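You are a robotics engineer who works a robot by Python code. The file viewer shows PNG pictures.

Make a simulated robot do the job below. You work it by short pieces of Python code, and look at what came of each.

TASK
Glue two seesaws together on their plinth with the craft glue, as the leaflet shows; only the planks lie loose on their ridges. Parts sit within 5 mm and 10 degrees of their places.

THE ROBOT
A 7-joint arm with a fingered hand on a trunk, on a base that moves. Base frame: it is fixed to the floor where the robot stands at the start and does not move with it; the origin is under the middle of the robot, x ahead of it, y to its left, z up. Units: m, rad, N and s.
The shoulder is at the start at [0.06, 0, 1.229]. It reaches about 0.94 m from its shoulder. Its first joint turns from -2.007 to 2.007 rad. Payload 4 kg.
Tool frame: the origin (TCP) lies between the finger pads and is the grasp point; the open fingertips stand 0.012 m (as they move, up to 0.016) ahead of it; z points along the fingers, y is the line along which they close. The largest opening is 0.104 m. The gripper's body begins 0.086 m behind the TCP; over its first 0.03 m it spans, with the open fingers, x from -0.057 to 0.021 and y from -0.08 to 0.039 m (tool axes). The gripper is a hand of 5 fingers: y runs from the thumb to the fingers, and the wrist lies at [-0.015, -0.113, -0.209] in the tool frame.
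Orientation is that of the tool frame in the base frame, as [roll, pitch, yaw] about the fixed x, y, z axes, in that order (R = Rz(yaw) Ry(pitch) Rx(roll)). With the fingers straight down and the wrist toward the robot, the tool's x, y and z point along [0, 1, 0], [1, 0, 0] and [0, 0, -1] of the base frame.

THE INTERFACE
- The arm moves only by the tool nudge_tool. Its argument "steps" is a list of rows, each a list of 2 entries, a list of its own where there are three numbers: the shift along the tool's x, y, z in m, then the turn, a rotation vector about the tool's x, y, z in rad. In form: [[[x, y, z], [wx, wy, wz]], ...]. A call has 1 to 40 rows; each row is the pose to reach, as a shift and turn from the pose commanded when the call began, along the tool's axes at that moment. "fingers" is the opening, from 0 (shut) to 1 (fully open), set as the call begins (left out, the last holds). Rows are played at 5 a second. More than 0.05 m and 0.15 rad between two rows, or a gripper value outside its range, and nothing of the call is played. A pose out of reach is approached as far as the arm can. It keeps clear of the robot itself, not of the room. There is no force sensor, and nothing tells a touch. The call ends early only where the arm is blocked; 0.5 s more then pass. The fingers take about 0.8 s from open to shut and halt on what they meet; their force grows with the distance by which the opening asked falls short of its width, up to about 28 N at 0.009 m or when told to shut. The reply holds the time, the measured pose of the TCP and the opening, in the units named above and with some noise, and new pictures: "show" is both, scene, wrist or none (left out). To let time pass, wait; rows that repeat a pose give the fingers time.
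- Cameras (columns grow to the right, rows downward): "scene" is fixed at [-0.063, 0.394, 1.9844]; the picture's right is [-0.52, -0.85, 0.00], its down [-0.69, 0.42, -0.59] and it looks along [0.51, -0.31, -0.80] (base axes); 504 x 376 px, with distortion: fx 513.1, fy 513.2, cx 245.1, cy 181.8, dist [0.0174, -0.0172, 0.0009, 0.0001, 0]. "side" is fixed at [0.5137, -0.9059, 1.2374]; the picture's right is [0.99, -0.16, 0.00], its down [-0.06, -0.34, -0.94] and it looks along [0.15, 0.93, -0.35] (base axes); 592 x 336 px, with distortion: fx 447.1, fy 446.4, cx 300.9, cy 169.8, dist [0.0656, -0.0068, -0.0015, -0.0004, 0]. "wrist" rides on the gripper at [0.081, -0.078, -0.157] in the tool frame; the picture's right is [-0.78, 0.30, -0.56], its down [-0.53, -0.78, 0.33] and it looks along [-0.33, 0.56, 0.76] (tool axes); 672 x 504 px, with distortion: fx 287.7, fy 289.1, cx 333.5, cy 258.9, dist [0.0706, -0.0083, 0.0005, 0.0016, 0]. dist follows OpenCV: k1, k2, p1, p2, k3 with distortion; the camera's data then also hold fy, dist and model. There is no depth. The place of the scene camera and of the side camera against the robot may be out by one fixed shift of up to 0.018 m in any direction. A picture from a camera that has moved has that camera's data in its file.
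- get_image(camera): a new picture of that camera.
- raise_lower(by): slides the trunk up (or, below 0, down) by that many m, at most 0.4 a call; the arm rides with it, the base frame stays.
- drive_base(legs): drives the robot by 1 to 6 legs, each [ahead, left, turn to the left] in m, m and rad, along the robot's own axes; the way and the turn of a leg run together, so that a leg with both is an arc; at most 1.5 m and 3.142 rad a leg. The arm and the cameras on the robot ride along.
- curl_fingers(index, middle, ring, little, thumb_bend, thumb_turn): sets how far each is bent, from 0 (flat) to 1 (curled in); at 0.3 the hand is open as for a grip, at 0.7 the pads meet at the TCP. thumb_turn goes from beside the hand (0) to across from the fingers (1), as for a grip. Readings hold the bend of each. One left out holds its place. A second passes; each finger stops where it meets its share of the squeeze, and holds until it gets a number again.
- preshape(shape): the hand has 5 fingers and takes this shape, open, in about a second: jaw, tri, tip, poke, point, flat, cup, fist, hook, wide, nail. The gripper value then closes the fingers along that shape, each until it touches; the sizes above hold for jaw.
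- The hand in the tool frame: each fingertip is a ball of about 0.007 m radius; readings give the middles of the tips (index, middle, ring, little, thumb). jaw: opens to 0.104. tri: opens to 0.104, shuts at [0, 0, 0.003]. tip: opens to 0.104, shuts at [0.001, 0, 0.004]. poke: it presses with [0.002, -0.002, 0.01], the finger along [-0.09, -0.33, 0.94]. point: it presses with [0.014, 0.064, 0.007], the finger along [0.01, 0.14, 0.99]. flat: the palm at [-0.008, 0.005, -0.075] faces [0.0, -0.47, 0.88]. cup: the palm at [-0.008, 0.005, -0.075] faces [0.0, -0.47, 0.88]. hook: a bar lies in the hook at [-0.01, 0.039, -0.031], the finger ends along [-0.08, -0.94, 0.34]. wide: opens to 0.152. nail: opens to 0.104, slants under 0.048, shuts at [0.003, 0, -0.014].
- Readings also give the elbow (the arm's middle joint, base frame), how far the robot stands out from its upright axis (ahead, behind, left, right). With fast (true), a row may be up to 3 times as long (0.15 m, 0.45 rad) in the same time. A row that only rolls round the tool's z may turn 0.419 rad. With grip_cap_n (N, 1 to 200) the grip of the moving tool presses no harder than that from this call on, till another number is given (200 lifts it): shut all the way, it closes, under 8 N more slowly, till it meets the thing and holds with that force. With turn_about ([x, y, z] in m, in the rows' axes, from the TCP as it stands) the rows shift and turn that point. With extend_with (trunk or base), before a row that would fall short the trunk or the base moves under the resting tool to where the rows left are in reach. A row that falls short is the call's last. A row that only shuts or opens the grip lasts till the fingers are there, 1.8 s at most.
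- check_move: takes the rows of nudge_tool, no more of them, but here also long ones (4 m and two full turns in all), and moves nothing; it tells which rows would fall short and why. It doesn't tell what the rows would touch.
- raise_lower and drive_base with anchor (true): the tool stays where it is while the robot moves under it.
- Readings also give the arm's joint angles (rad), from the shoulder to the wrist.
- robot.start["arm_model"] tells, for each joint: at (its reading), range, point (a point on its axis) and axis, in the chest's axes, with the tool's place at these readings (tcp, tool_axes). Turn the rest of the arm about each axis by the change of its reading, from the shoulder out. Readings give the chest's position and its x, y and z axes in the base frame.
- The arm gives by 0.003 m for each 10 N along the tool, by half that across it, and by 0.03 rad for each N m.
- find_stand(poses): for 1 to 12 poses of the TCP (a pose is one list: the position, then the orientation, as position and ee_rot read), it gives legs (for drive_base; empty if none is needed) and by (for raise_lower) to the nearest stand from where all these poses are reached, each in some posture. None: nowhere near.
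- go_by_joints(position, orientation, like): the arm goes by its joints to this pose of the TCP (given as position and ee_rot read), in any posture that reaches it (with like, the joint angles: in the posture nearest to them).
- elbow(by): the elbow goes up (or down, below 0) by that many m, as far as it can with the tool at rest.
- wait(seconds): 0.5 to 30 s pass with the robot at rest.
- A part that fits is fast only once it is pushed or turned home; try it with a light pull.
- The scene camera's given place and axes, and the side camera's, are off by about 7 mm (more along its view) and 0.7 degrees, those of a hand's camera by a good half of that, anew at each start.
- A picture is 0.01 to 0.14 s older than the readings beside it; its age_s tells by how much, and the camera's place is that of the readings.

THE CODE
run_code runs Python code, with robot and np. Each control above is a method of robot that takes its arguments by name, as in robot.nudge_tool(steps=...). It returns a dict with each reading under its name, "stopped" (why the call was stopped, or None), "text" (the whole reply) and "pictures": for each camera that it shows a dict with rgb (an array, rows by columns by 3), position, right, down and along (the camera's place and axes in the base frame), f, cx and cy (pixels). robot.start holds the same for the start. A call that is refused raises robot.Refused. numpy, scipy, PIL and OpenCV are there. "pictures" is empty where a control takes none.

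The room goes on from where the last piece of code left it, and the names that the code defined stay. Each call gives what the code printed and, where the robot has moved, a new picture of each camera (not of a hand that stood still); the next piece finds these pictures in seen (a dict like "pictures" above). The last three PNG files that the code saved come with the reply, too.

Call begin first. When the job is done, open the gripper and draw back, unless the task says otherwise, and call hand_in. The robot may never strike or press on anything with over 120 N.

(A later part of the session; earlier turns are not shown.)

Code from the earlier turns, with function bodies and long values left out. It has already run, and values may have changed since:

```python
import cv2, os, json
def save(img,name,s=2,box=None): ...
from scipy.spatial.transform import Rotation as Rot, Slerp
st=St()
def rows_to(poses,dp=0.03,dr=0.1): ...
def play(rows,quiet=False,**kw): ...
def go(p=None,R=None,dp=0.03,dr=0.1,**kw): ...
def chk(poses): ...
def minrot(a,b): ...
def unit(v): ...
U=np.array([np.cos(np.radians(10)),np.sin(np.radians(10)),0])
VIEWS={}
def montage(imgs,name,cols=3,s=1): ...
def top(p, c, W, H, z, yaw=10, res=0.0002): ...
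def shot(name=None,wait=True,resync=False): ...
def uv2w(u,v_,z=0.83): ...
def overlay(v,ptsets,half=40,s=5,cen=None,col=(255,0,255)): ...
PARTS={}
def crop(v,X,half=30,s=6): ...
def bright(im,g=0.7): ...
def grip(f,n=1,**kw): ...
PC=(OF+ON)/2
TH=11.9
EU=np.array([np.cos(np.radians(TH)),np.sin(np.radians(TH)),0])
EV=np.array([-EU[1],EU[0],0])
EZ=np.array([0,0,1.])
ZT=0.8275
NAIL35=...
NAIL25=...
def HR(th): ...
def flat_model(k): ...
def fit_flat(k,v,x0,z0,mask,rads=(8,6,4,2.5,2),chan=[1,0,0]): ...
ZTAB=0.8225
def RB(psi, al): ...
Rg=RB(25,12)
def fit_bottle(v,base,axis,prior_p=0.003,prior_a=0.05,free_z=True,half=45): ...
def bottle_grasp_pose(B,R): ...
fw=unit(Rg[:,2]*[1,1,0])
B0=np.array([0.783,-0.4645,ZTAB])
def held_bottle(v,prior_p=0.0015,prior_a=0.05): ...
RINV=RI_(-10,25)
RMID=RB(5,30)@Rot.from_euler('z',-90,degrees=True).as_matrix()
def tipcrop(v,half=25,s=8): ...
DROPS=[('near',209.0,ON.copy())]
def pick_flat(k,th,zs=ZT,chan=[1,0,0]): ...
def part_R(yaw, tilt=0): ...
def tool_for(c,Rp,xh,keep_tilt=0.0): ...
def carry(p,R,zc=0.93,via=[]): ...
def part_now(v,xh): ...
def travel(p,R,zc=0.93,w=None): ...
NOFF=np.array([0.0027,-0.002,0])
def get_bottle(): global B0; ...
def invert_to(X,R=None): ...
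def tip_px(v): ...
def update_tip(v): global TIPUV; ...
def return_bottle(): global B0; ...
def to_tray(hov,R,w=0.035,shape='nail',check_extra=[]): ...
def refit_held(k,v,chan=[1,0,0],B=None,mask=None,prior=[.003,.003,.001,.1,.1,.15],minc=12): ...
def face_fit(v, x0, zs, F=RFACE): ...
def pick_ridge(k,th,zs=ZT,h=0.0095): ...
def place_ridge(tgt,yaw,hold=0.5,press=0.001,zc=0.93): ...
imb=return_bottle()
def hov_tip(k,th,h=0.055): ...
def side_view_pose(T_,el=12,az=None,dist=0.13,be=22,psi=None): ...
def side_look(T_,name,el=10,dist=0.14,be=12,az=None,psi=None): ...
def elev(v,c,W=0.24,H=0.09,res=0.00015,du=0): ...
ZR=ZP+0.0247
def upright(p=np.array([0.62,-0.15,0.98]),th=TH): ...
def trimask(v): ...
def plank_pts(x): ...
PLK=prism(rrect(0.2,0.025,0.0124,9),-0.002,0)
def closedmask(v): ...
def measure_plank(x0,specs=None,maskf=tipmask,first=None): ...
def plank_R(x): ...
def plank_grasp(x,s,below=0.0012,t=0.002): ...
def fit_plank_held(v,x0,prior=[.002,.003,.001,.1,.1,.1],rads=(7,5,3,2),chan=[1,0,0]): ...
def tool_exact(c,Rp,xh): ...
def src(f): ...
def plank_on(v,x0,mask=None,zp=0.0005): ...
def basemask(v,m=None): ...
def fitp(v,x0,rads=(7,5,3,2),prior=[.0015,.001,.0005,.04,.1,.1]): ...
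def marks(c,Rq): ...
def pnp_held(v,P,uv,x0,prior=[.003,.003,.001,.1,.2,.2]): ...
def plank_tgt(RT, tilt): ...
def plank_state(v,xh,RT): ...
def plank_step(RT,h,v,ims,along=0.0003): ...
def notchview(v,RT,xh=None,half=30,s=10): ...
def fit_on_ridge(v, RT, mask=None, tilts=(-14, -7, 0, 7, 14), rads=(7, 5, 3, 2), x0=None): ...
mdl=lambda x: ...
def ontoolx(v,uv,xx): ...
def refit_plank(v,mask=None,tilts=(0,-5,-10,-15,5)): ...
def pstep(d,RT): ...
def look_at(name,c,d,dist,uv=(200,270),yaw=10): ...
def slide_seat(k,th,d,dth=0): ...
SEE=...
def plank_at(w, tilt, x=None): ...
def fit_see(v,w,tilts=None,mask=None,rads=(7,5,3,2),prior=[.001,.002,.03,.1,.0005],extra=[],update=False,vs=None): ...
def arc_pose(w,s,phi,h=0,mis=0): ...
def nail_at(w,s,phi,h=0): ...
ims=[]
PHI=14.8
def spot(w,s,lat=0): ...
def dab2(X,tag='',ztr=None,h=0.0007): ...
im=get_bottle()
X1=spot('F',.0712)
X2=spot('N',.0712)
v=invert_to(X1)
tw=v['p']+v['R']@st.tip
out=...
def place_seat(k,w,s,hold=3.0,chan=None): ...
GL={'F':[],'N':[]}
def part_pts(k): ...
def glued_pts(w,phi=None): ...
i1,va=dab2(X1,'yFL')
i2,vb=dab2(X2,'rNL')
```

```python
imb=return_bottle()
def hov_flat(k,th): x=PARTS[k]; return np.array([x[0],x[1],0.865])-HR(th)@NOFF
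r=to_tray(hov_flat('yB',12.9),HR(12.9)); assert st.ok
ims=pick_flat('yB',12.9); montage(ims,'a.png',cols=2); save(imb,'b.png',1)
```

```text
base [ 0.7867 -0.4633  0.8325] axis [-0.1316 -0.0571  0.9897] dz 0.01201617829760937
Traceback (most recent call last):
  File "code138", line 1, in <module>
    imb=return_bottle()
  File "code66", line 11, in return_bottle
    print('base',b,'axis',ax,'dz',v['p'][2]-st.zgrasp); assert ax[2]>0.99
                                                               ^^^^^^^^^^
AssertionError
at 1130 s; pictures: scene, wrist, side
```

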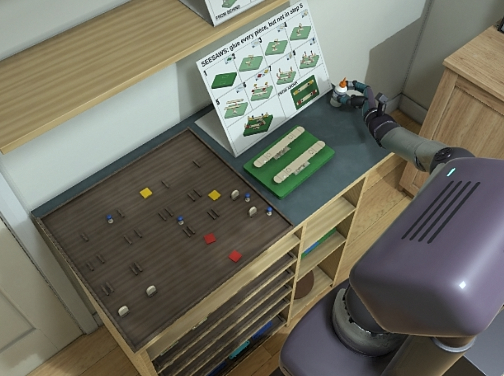

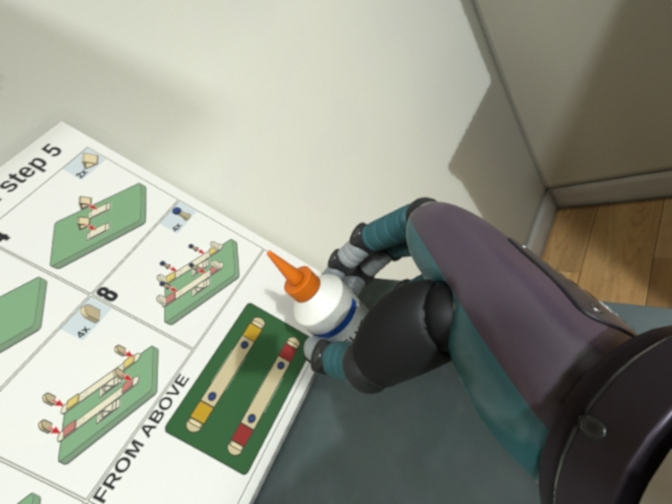

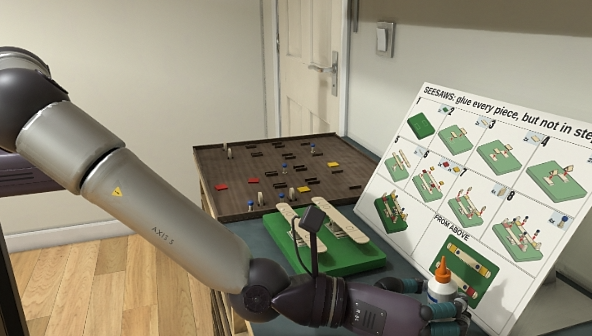

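```python
def bottle_upright_release():
    v=shot(wait=False,resync=True); hb=held_bottle(v); ax=v['R']@hb[1]; bt=hb[0]-0.11*hb[1]; b=v['p']+v['R']@bt
    print('base',b,'axis',ax,'e',hb[2]); assert ax[2]>0.96 and hb[2]<0.6
    if ax[2]<0.997:
        Rn=minrot(ax,unit(EZ+0.15*(ax-EZ)))@v['R']; pn=np.r_[B0[:2]+[-0.002,-0.001],ZTAB+0.008]-Rn@bt
        go(pn,Rn,dp=0.01,dr=0.07,quiet=True); v=shot(wait=False,resync=True); b=v['p']+v['R']@bt; print('now',b,v['R']@hb[1])
        dz=b[2]-ZTAB+0.0003; dz2=v['p'][2]-st.zgrasp+0.0003; print(dz,dz2); dz=(dz+dz2)/2
    else: dz=v['p'][2]-st.zgrasp+0.0003
    go(st.p+[0,0,-dz],dp=0.005,quiet=True)
    r=grip(0.07/0.104,grip_cap_n=5)
    r=go(st.p-0.05*fw+[0,0,0.004],dp=0.017,quiet=True); v=shot(wait=False)
    b,ax,e,pcs=fit_bottle(v,B0,EZ,prior_p=[.003,.003,.0003],prior_a=0.01); print('bottle at',b,ax,e,'t',v['clock'])
    go(st.p-0.07*fw+[0,0,0.10],Rg,dp=0.04,quiet=True)
    return overlay(v,pcs,100,3)
def return_bottle():
    pgz=bottle_grasp_pose(B0,Rg); pgz[2]=st.zgrasp
    a=st.p.copy(); a[2]=max(a[2],0.99)
    path=[(a,st.R),(np.array([0.645,-0.26,1.03]),RMID),(np.array([0.67,-0.36,1.03]),RB(15,20)),(pgz+[-0.02,0,0.07],Rg)]
    c=chk(path); assert c.startswith('every'),c
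    rows=rows_to(path,0.04,0.14)+[(pgz+[-0.012,0,0.047],Rg),(pgz+[-0.004,0,0.027],Rg),(pgz+[0,0,0.012],Rg)]
    r=play(rows,quiet=True); assert st.ok
    return bottle_upright_release()
imb=bottle_upright_release()
def hov_flat(k,th): x=PARTS[k]; return np.array([x[0],x[1],0.865])-HR(th)@NOFF
r=to_tray(hov_flat('yB',12.9),HR(12.9)); assert st.ok
ims=pick_flat('yB',12.9); montage(ims,'a.png',cols=2); save(imb,'b.png',1)
```

```text
base [ 0.7867 -0.4633  0.8325] axis [-0.1323 -0.0568  0.9896] e 0.20333477022521862
now [ 0.7831 -0.4651  0.8315] [-0.0216 -0.0065  0.9997]
0.009343154171656242 0.011740810330713758
bottle at [ 0.7775 -0.4645  0.8224] [-0.0013 -0.0005  1.    ] 0.2608323287930574 t 1135.6
seen [0.6829 0.0338] [ 0.5 -0.9] 13.0 [(72, 0.32)]
held t 1147.8 w 0.0197 [ 4.7 -0.4 -7. ] [-1.2 -2.4 -4.1] [(63, 0.2)]
at 1148 s; pictures: scene, wrist, side, a.png, b.png
```

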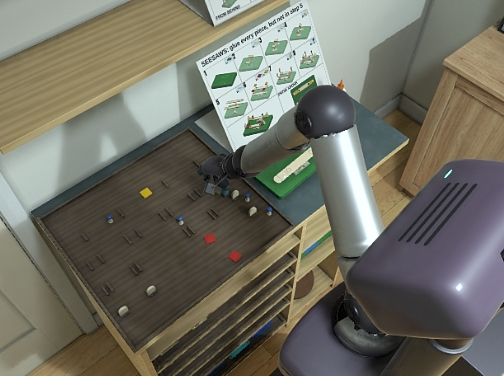

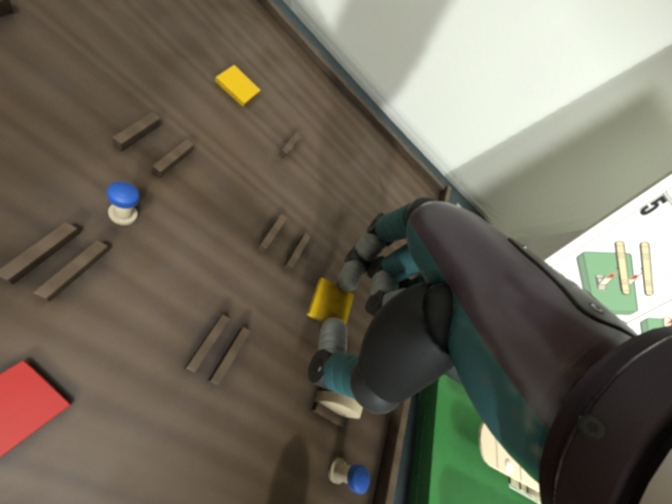

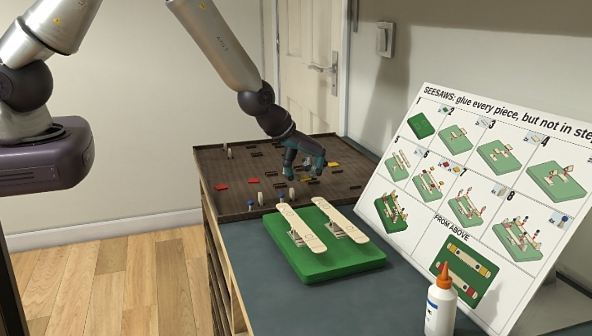

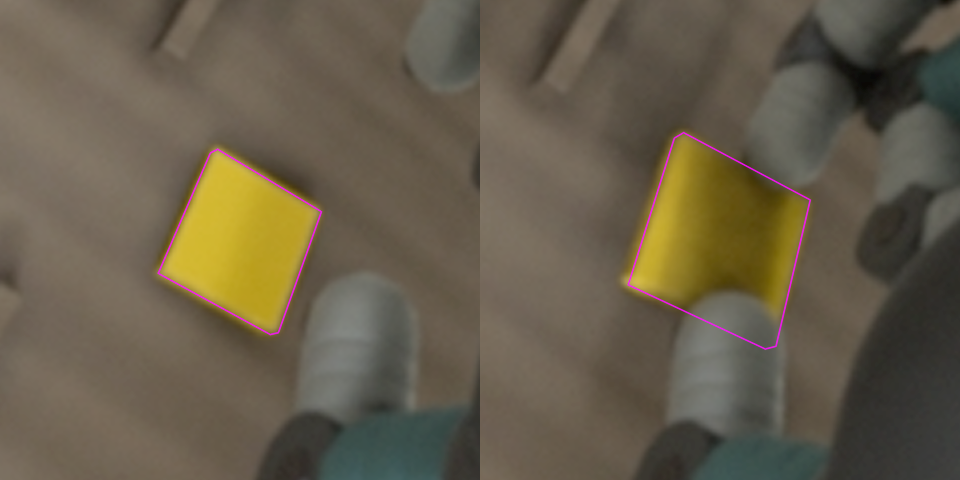

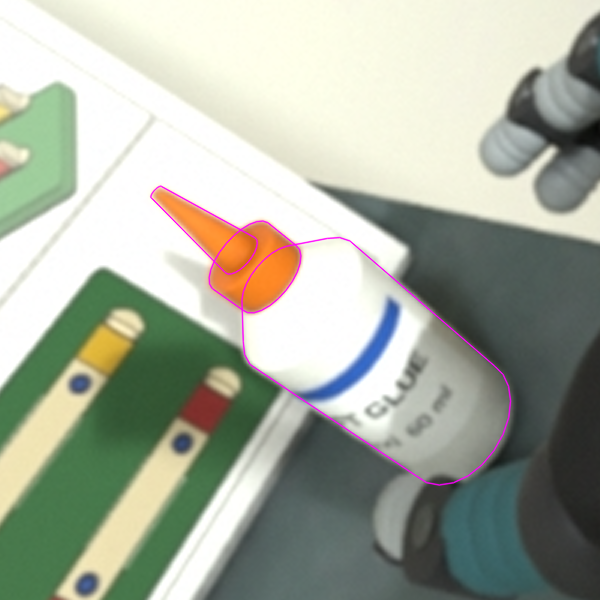

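```python
ims=place_seat('yB','F',.0712); montage(ims,'a.png',cols=3); print(st.last['clock'])
```

```text
in hand [ 5.2 -0.8 -7. ] [ 1.4 -6.5 -2.2] [(73, 0.23)]
F along 1.7 across -0.5 yaw 1.9 tilt -0.0 up 0.3 [(106, 0.18)]
   seat on plank: along 1.2 across 0.8 up 16.3 yaw -2.0
F along 1.2 across -0.7 yaw 1.9 tilt -0.0 up 0.3 [(80, 0.18)]
   seat on plank: along -0.9 across -0.9 up 4.1 yaw -0.1
F along 2.4 across 0.0 yaw 2.9 tilt -12.0 up 0.0 [(77, 0.23)]
   seat on plank: along -1.2 across 0.4 up -0.8 yaw -1.0
down 1155.4 press err 1.7
F along 1.8 across 0.6 yaw 3.1 tilt -12.9 up 0.0 [(74, 0.21)]
   seat on plank: along 0.2 across 0.6 up -2.1 yaw -1.0
1162.7
at 1163 s; pictures: scene, wrist, side, a.png
```

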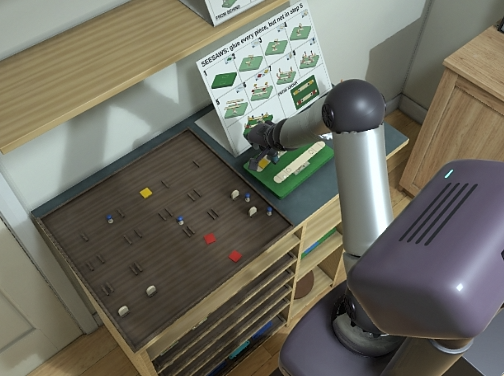

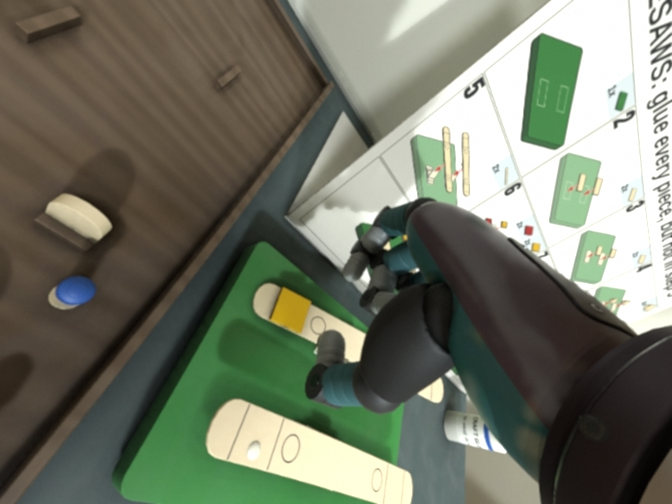

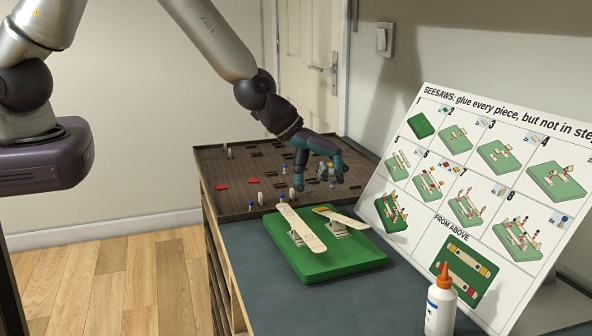

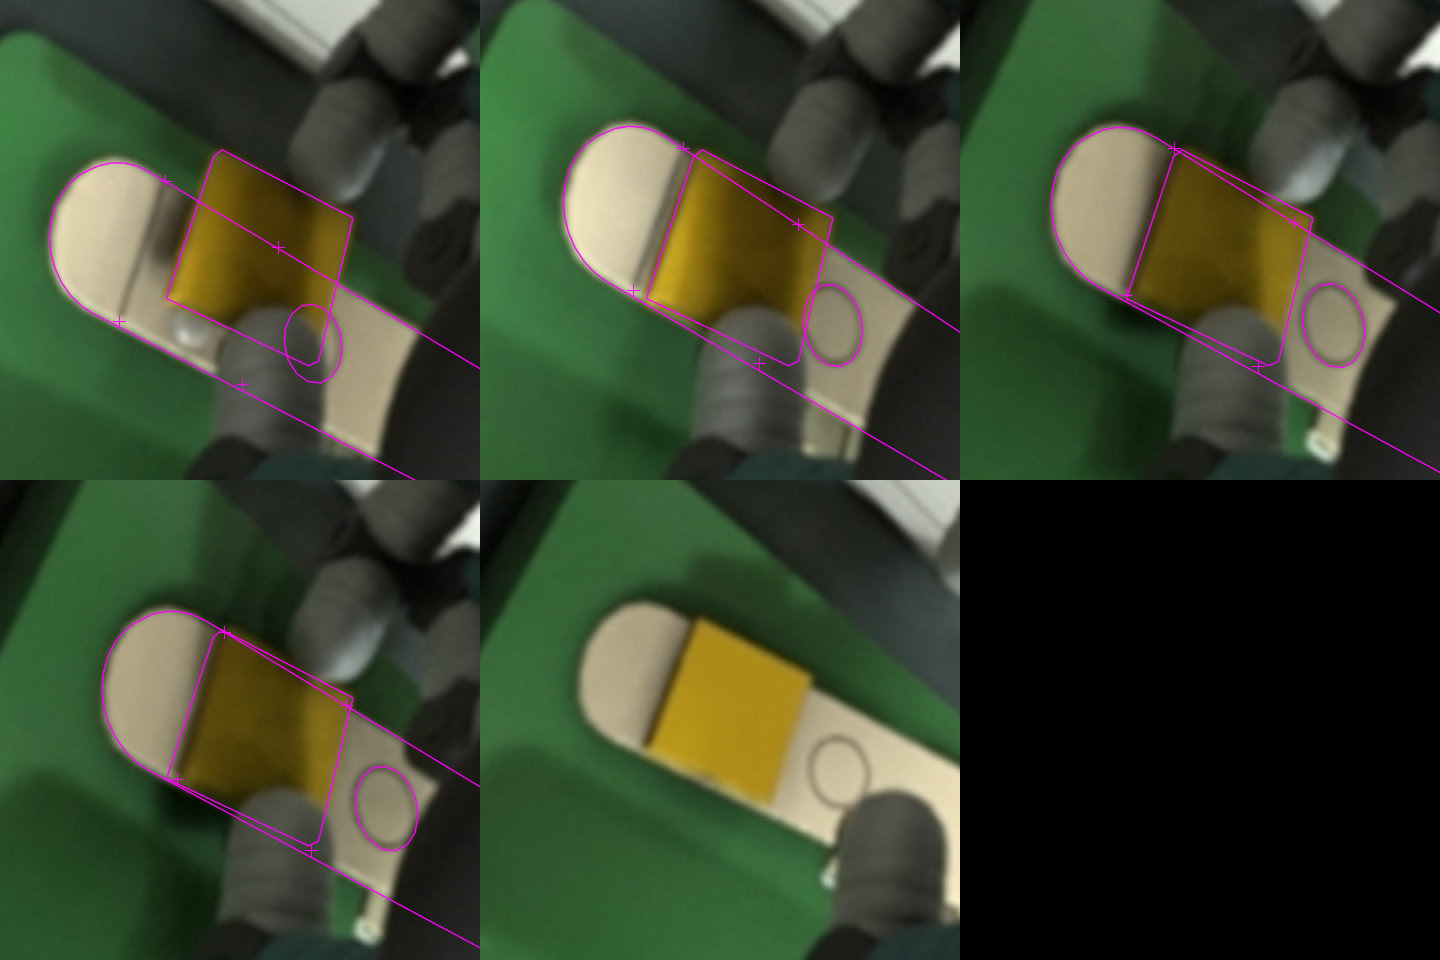

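```python
VIEWS['yFL']=shot(wait=False)
travel(hov_flat('rA',-8.3),HR(-8.3),zc=0.905,w=0.035); assert st.ok
i0=pick_flat('rA',-8.3); assert 0.016<st.last['gripper_width']<0.024
ims=place_seat('rA','N',.0712); montage(ims+[i0[1]],'a.png',cols=3); print(st.last['clock'])
```

```text
seen [0.571  0.1127] [-1.2 -0.3] -8.0 [(80, 0.35)]
held t 1169.4 w 0.0194 [ 3.9 -1.7 -7. ] [-1.8 -1.7  4.5] [(41, 0.61)]
in hand [ 3.8 -1.6 -7. ] [ 1.  -7.1 -0.4] [(72, 0.13)]
N along 0.3 across -0.4 yaw 1.3 tilt 0.2 up 1.4 [(152, 0.13)]
   seat on plank: along 0.2 across 3.4 up 16.3 yaw 4.7
N along 0.5 across -1.1 yaw 1.2 tilt -1.6 up 0.4 [(92, 0.16)]
   seat on plank: along 0.8 across 0.5 up 4.2 yaw -0.2
N along 0.8 across -0.3 yaw 2.2 tilt -12.3 up 0.0 [(81, 0.19)]
   seat on plank: along -0.4 across 0.5 up -1.0 yaw -1.1
down 1177.6 press err 2.6
N along 0.2 across 0.4 yaw 2.4 tilt -11.8 up 0.1 [(82, 0.24)]
   seat on plank: along -0.9 across 1.1 up -2.6 yaw -1.3
1184.9
at 1185 s; pictures: scene, wrist, side, a.png
```

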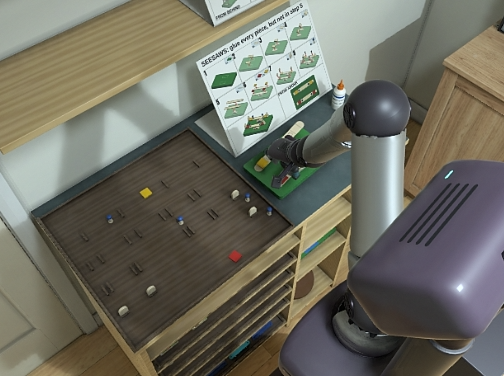

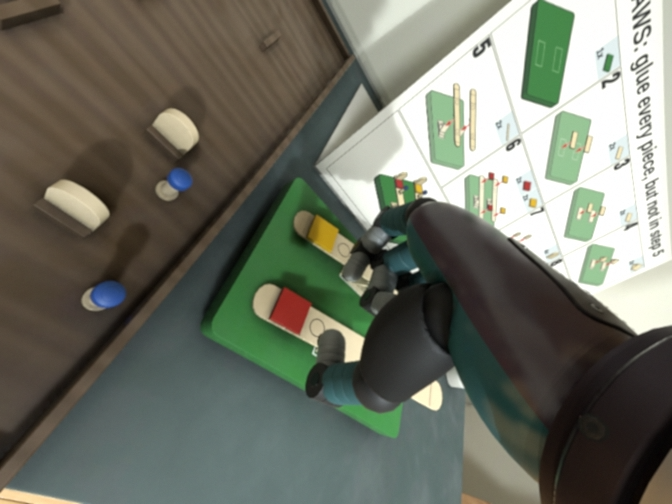

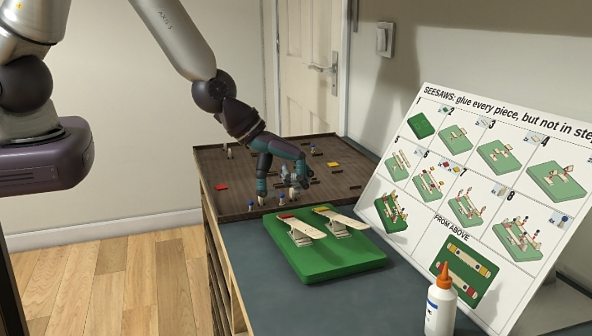

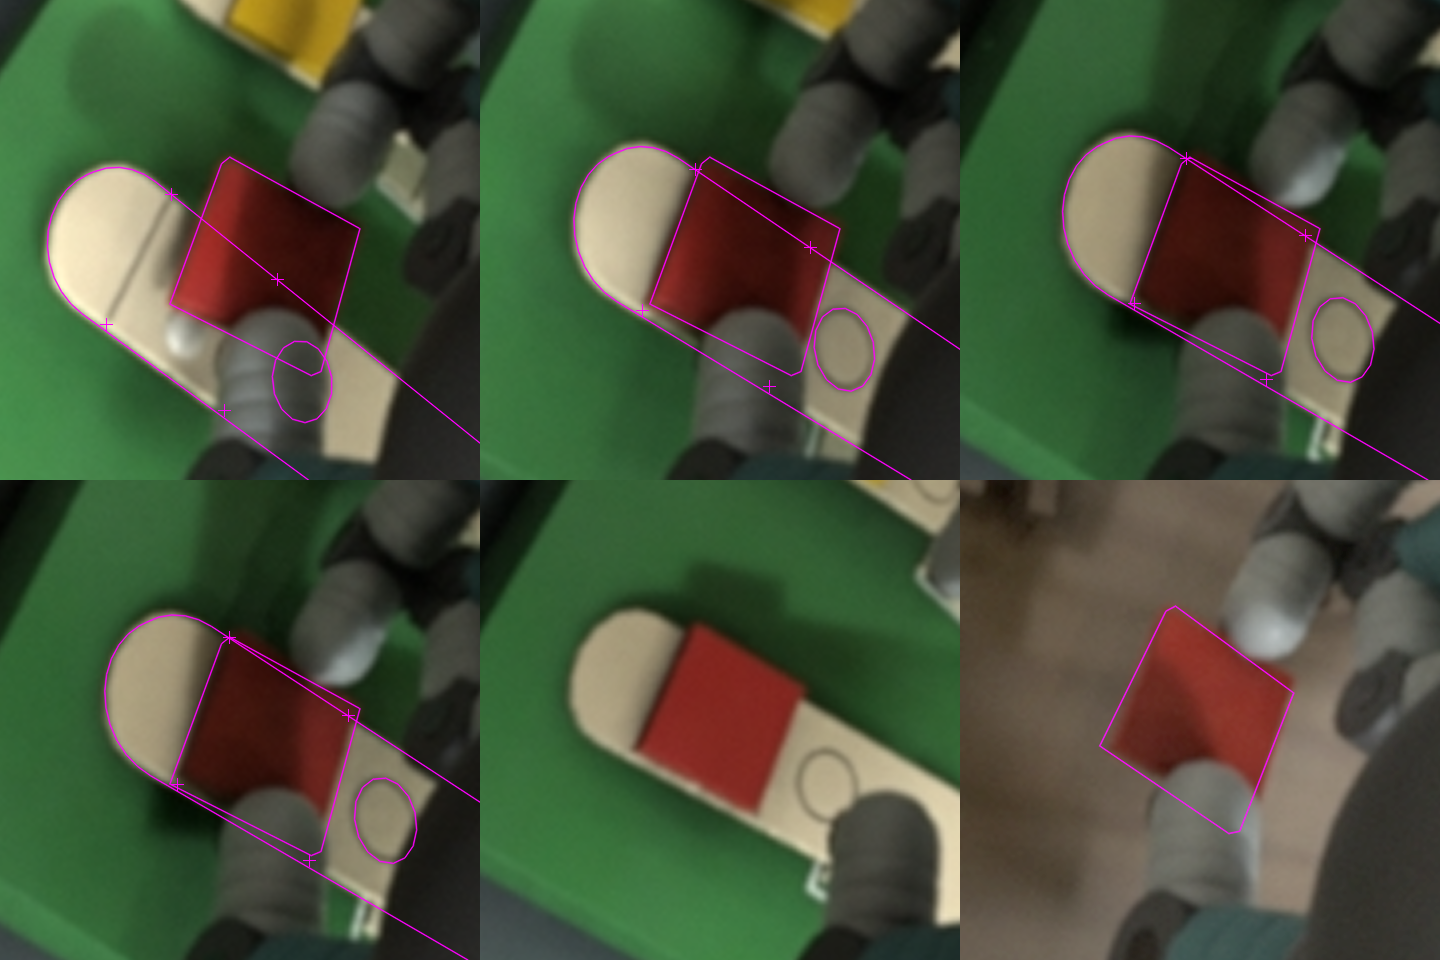

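```python
go(st.p+[0,0,0.02],quiet=True); st.last=robot.preshape(shape='tip')
_ff=fit_flat
def fit_flat(k,v,x0,z0,mask,rads=(8,6,4,2.5,2),chan=[1,0,0]):
    return _ff(k,v,x0,z0,mask,rads,[1,-1,0] if k[0]=='r' else chan)
print(uv2w(0.468,0,0)@U, np.r_[PARTS['rB'][:2],0]@U)
v=look_at('q4',np.r_[PARTS['rB'][:2],ZT],(0.2,0.0,-1),0.25,uv=(220,260))
im,back,fwd=top(v,PARTS['rB'][:2],0.16,0.16,ZT,res=0.0003); im=bright(im).copy()
for u_ in np.arange(0.44,0.58,0.01):
    q=fwd(uv2w(u_,0.0,ZT))[0]; cv2.line(im,(0,int(q[1])),(130,int(q[1])),(0,255,0),1); cv2.putText(im,'%.2f'%u_,(132,int(q[1])+4),0,0.4,(0,255,0),1)
save(im,'a.png',1)
def measure_all(name,views=None,update=True):
    vs=[]
    for i,(d,uv,yw,dist) in enumerate(views or [((0.25,0.1,-1),(200,270),TH+25,0.27),((0.3,-0.35,-1),(200,270),TH-5,0.27)]):
        vs.append(look_at(name+str(i),np.r_[PC[:2],ZR],d,dist,uv=uv,yaw=yw))
    return vs
vs=measure_all('m1'); outs=[]
for w in 'FN':
    x,(c,Rq)=fit_see(None,w,vs=vs,extra=glued_pts(w,np.degrees(SEE[w]['x'][3])),update=True,prior=[.002,.002,.05,.1,.001]); outs+=[PLK@Rq.T+c]+marks(c,Rq)+glued_pts(w,np.degrees(x[3]))
save(overlay(vs[0],outs,170,3,cen=(200,270)),'b.png',1); save(overlay(vs[1],outs,170,3,cen=(200,270)),'c.png',1)
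```

```text
0.468 0.49957176608200604
F along 0.5 across 1.4 yaw 2.6 tilt -14.1 up -0.7 [(217, 0.15), (249, 0.26)]
N along 0.0 across 1.3 yaw 1.4 tilt -14.3 up -1.0 [(243, 0.32), (209, 0.4)]
at 1196 s; pictures: scene, wrist, side, a.png, b.png, c.png
```

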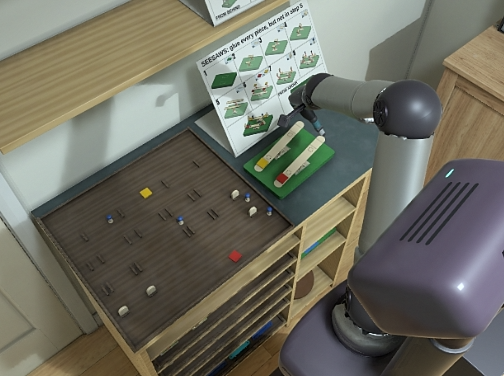

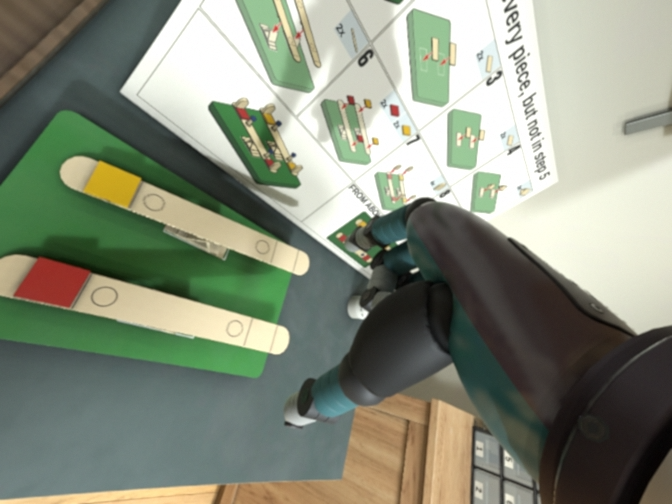

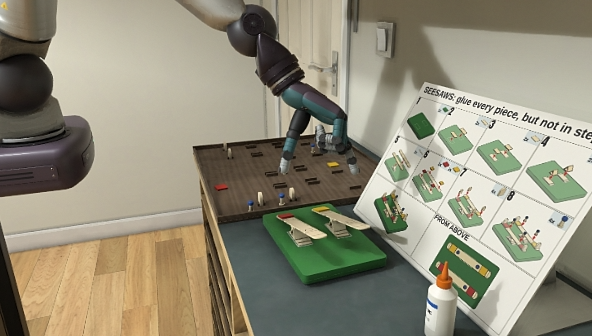

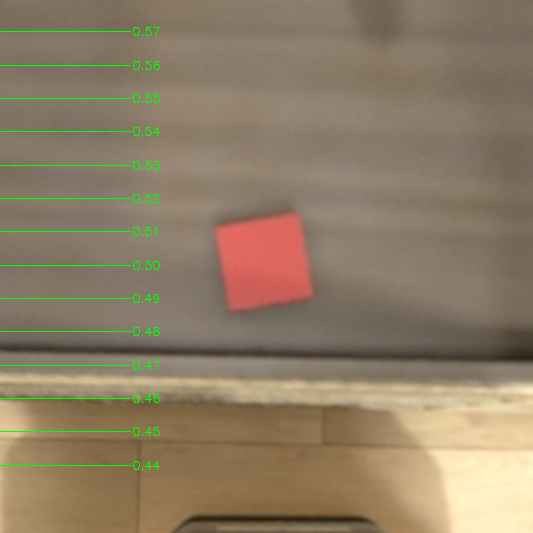

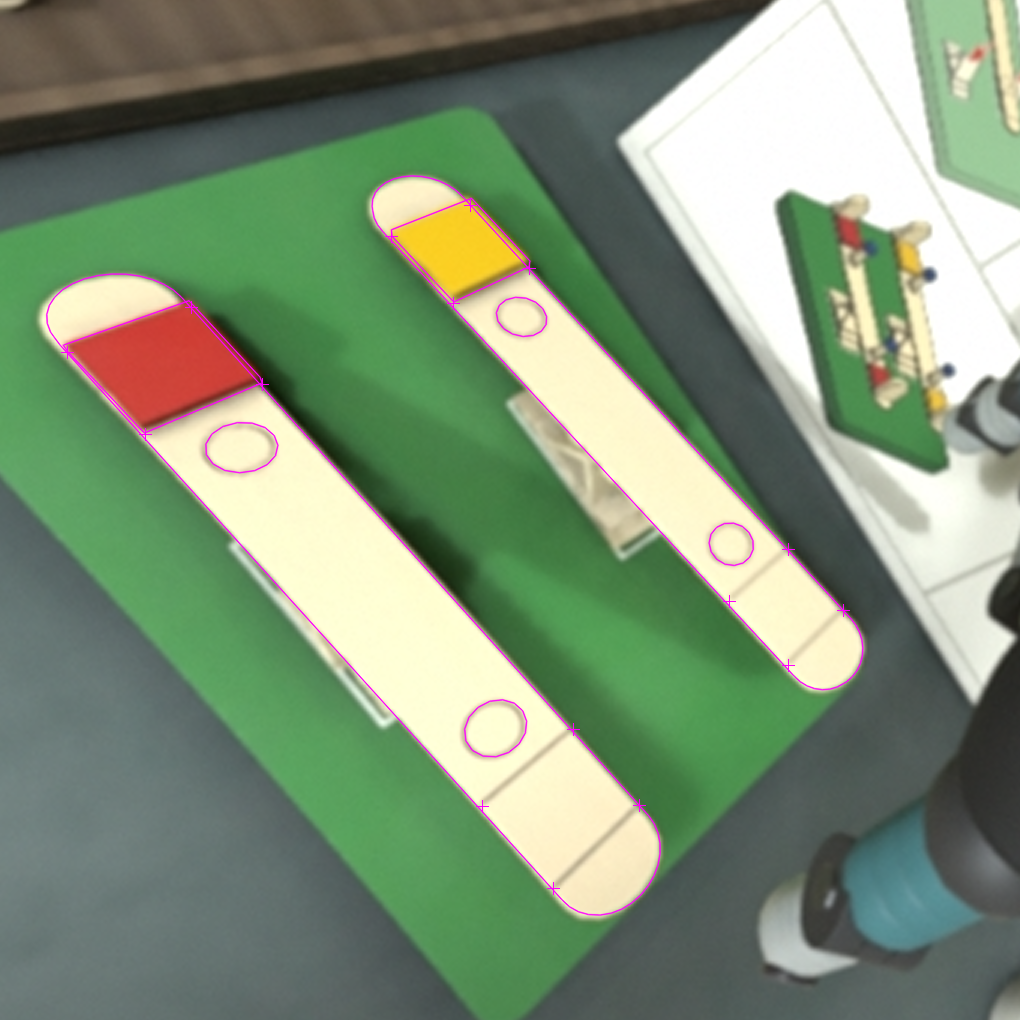

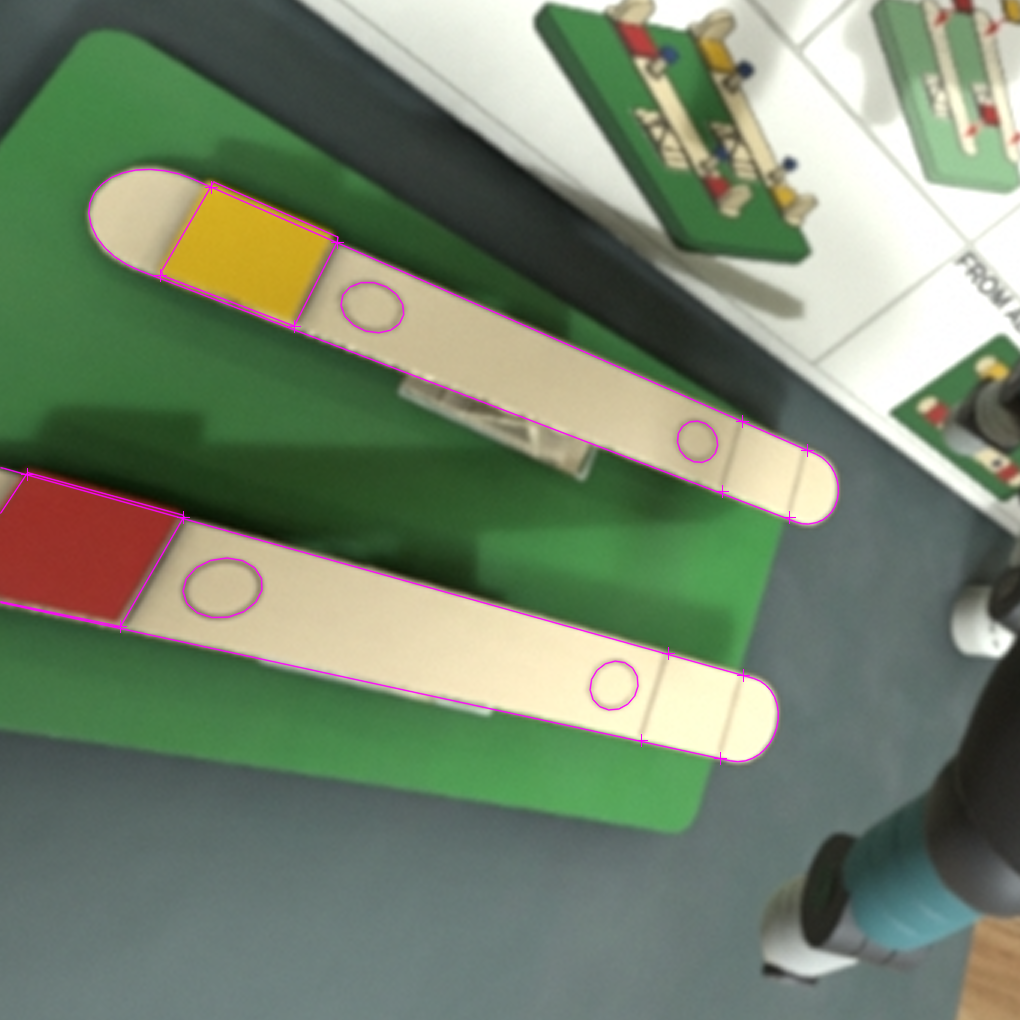

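```python
grip(0.04/0.104)
for w in 'FN': SEE[w]['x'][1]-=0.0005; SEE[w]['x'][3]=np.radians(-14.4); SEE[w]['x'][4]=0
PHI=14.4
go(np.array([0.62,-0.12,0.95]),HR(-10),dp=0.04,dr=0.13,quiet=True)
ims=slide_seat('rB',-70.5,0.07*U,dth=-8); montage(ims,'a.png',cols=4); print(st.last['joint angles'])
```

```text
rB seen [-0.7  0.6] 19.8 [(72, 0.25)]
h 11.710540583853902
w 0.019
rB now [0.5608 0.0962] 11.8 [(0, 0)] uv 0.5689544702504681 -0.0026557498379736755
[-0.946, 0.885, -0.789, 1.805, -0.038, 0.834, 1.888]
at 1214 s; pictures: scene, wrist, side, a.png
```

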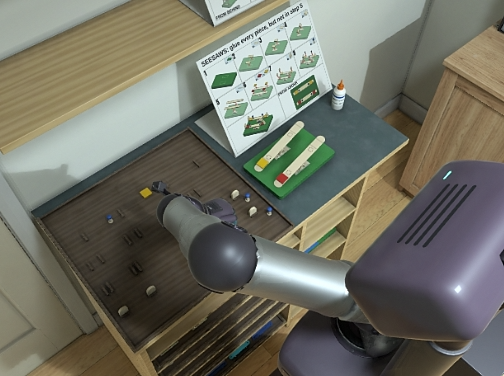

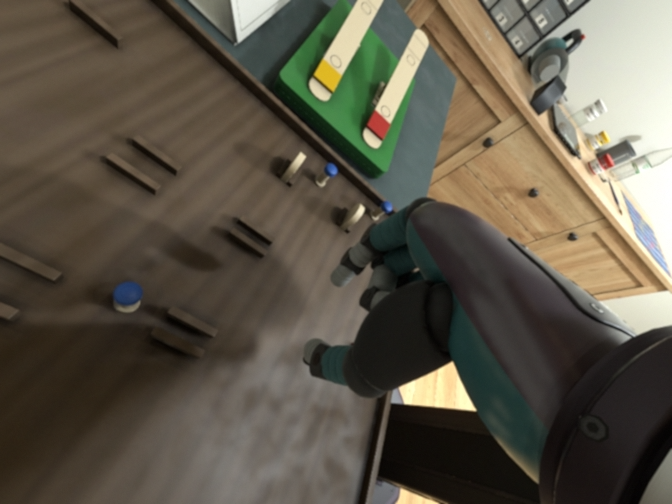

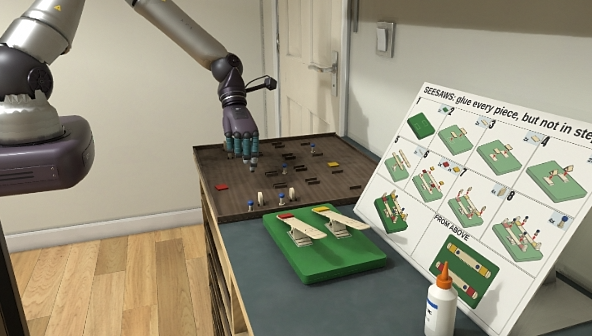

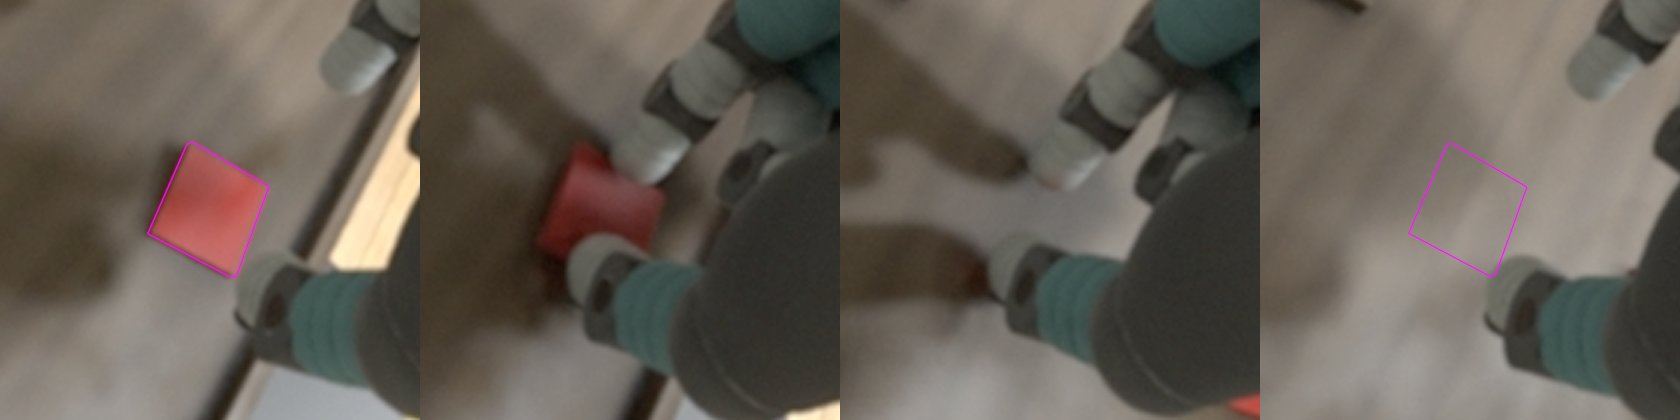

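```python
PARTS['rB']=np.array([0.4919,0.084,0.8305,np.radians(19.8)])
go(st.p+[0,0,0.02],quiet=True); st.last=robot.preshape(shape='nail')
go(hov_flat('rB',-70.2)+[0,0,0.005],HR(-70.2),dp=0.02,fingers=0.035/0.104,quiet=True); v=shot(resync=True)
xf,rms,M=fit_flat('rB',v,PARTS['rB'][[0,1,3]],ZT,NAIL35,rads=(14,10,8,6,4,2.5,2)); print(xf[:2],np.degrees(xf[2]),rms,np.r_[xf[:2],0]@U)
save(bright(overlay(v,[M],80,4)),'a.png',1)
```

```text
[0.4926 0.0837] 20.312666040668947 [(77, 0.29)] 0.49967470313156914
at 1218 s; pictures: scene, wrist, side, a.png
```

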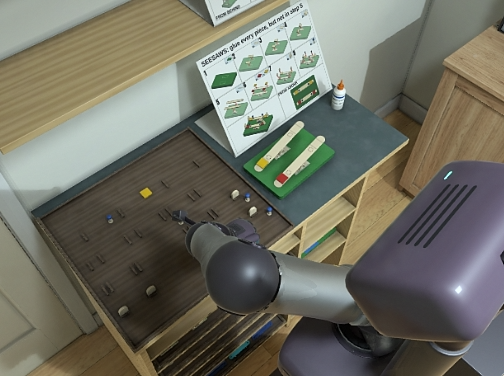

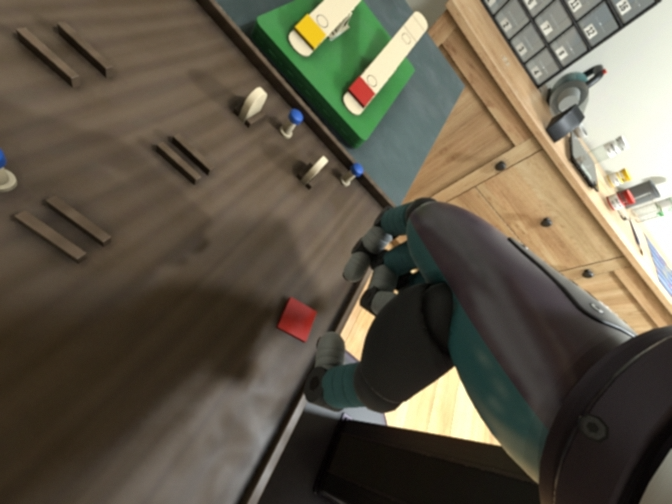

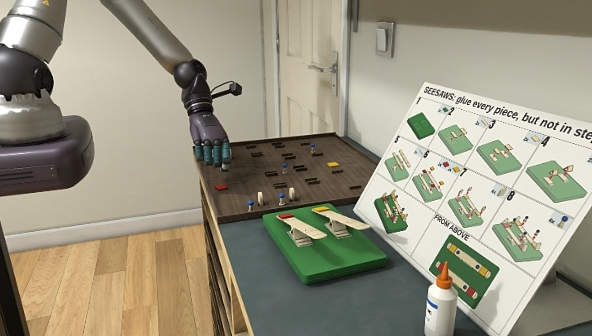

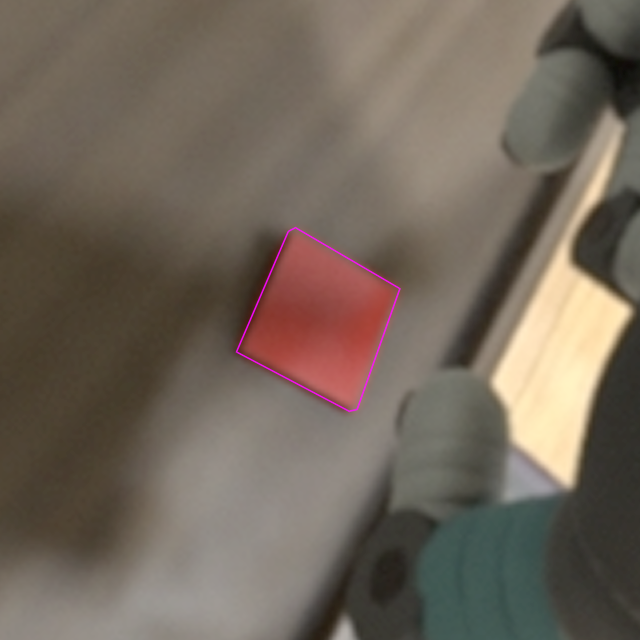

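```python
PARTS['rB'][:2]=xf[:2]
RED=[1,-1,0]
i0=pick_flat('rB',-69.7,chan=RED); assert 0.016<st.last['gripper_width']<0.024
c=uv2w(0.57,-0.005,ZT); pt,Rt=tool_for(c,part_R(10),st.xh)
go(np.r_[st.p[:2],0.86],quiet=True); go(pt+[0,0,0.03],Rt,dp=0.02,dr=0.12,quiet=True); go(pt+[0,0,0.004],Rt,dp=0.012,quiet=True); v=shot(wait=False); err=v['p']-st.p
go(pt-0.7*err,Rt,dp=0.003,quiet=True); grip(0.035/0.104); go(st.p+[0,0,0.045],dp=0.01,quiet=True); v=shot()
xf,rms,M=fit_flat('rB',v,[c[0],c[1],np.radians(10)],ZT,NAIL35); print(xf[:2],np.degrees(xf[2]),rms); PARTS['rB']=np.array([xf[0],xf[1],0.8305,xf[2]])
montage(i0+[bright(overlay(v,[M],60,4))],'a.png',cols=3)
im=get_bottle(); save(im,'b.png',1)
```

```text
seen [0.4926 0.0837] [0. 0.] 20.3 [(77, 0.3)]
held t 1222.2 w 0.0203 [ 2.5 -0.9 -7. ] [ 0.6 -6.9  2.4] [(67, 0.15)]
[0.5633 0.0941] 12.784029230998806 [(77, 0.3)]
every row is in reach
t 1236.0 pos [ 0.6655 -0.5211  0.9782] err mm [ 1.  -0.8 -1.5] rot 0.0051 w 0.0354
bottle [ 0.7801 -0.4638  0.8223] [-0.0029  0.0007 -0.0002] 0.27797030417966084
w 0.0292 prior tip [ 0.0605 -0.002  -0.0119] fit (array([ 0.0594, -0.0028, -0.0167]), array([ 0.9628, -0.0213, -0.2695]), 0.17747599831236016)
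at 1246 s; pictures: scene, wrist, side, a.png, b.png
```

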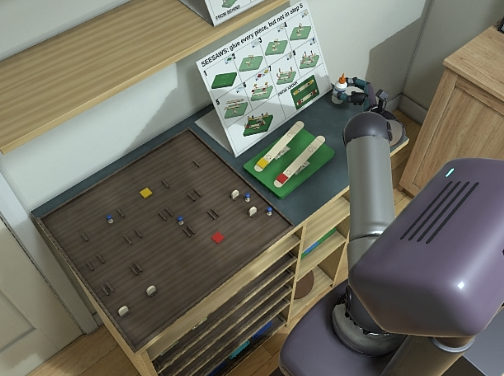

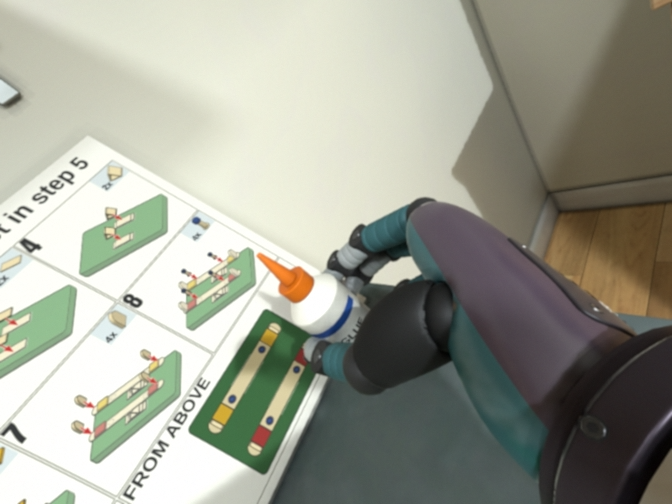

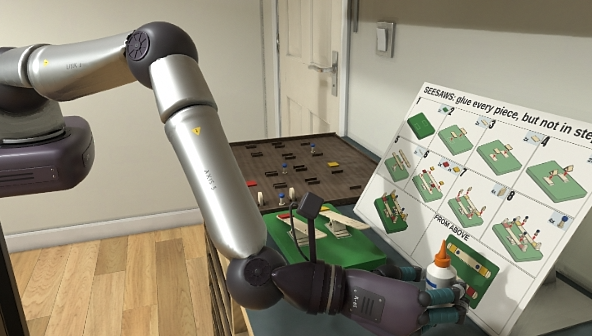

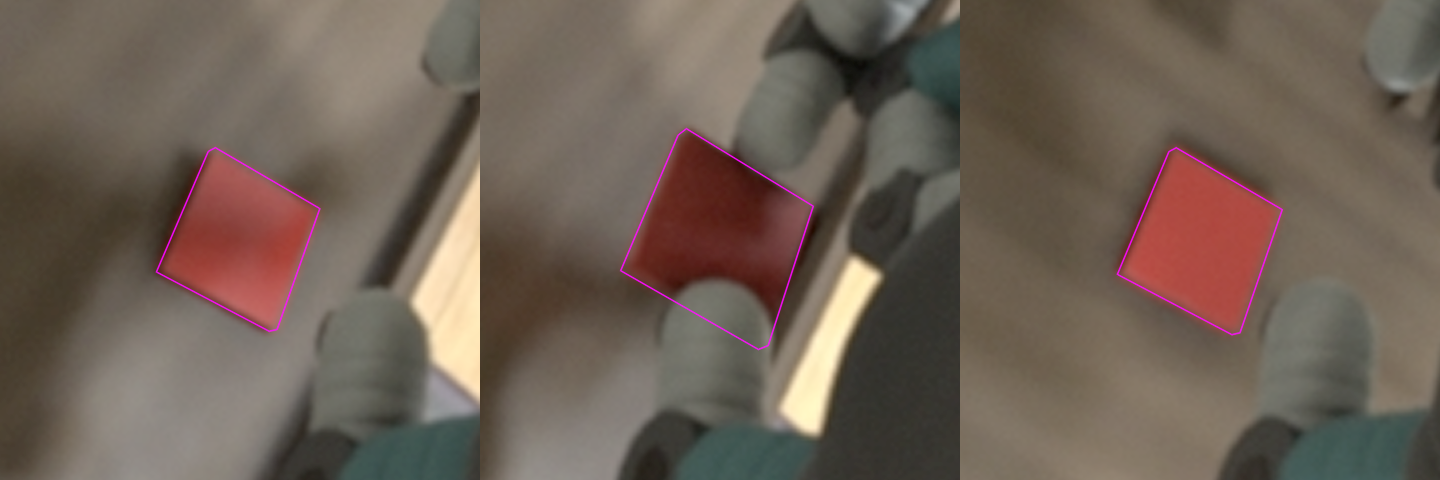

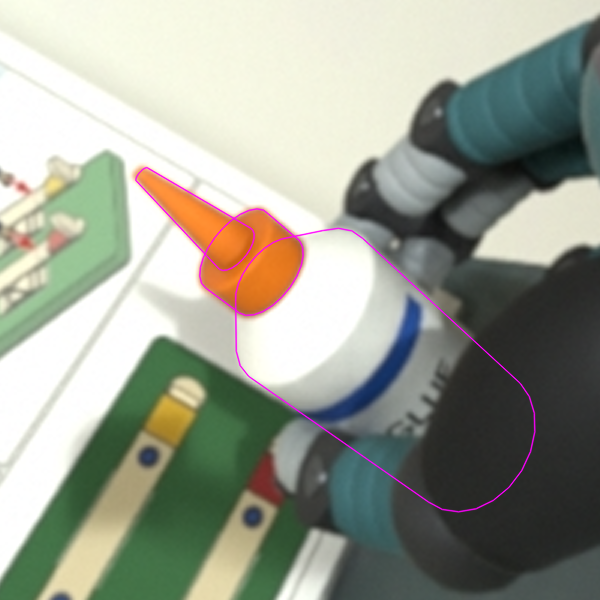

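```python
X1=spot('N',-.0712); X2=spot('F',-.0712); print(X1,X2,st.last['joint angles'])
c_=chk([(st.p+[-0.02,0,0.05],Rg),(np.array([0.67,-0.36,1.02]),RB(15,20)),(np.array([0.645,-0.26,1.02]),RMID)]+[(X+[0,0,h]-RINV@st.tip,RINV) for X in (X1,X2) for h in (0.07,0,0.02)]); print(c_); assert c_.startswith('every')
v=invert_to(X1); update_tip(v); tw=v['p']+v['R']@st.tip
out=[]
for w in 'F':
    c,Rq=plank_at(w,-14.4); out+=[PLK@Rq.T+c]+marks(c,Rq)
c,Rq=plank_at('N',-14.4); out+=marks(c,Rq)
save(overlay(v,out+[tw[None],X1[None]],100,4,cen=(250,260)),'a.png',1); print(st.tip,(tw-X1)*1000)
```

```text
[ 0.648  -0.2791  0.8872] [ 0.7243 -0.2621  0.8871] [0.785, 1.4, -0.438, 1.025, -0.611, -0.979, 2.217]
every row is in reach
fingertips at the last pose, as now bent (base frame): [[0.769, -0.247, 0.942], [0.776, -0.247, 0.958], [0.718, -0.262, 1.001], [0.717, -0.262, 1.014], [0.764, -0.291, 0.95]]
t 1252.8 pos [ 0.6897 -0.28    1.0017] err mm [ 1.6  3.3 -2.3] rot 0.0038 w 0.0277
[0.29, 1.087, -1.044, 1.62, -1.031, -1.754, -0.339] [0.4583, -0.0506, 1.2674]
[ 0.0604 -0.0019 -0.017 ] [ 0.5512  0.1718 15.5626]
at 1255 s; pictures: scene, wrist, side, a.png
```

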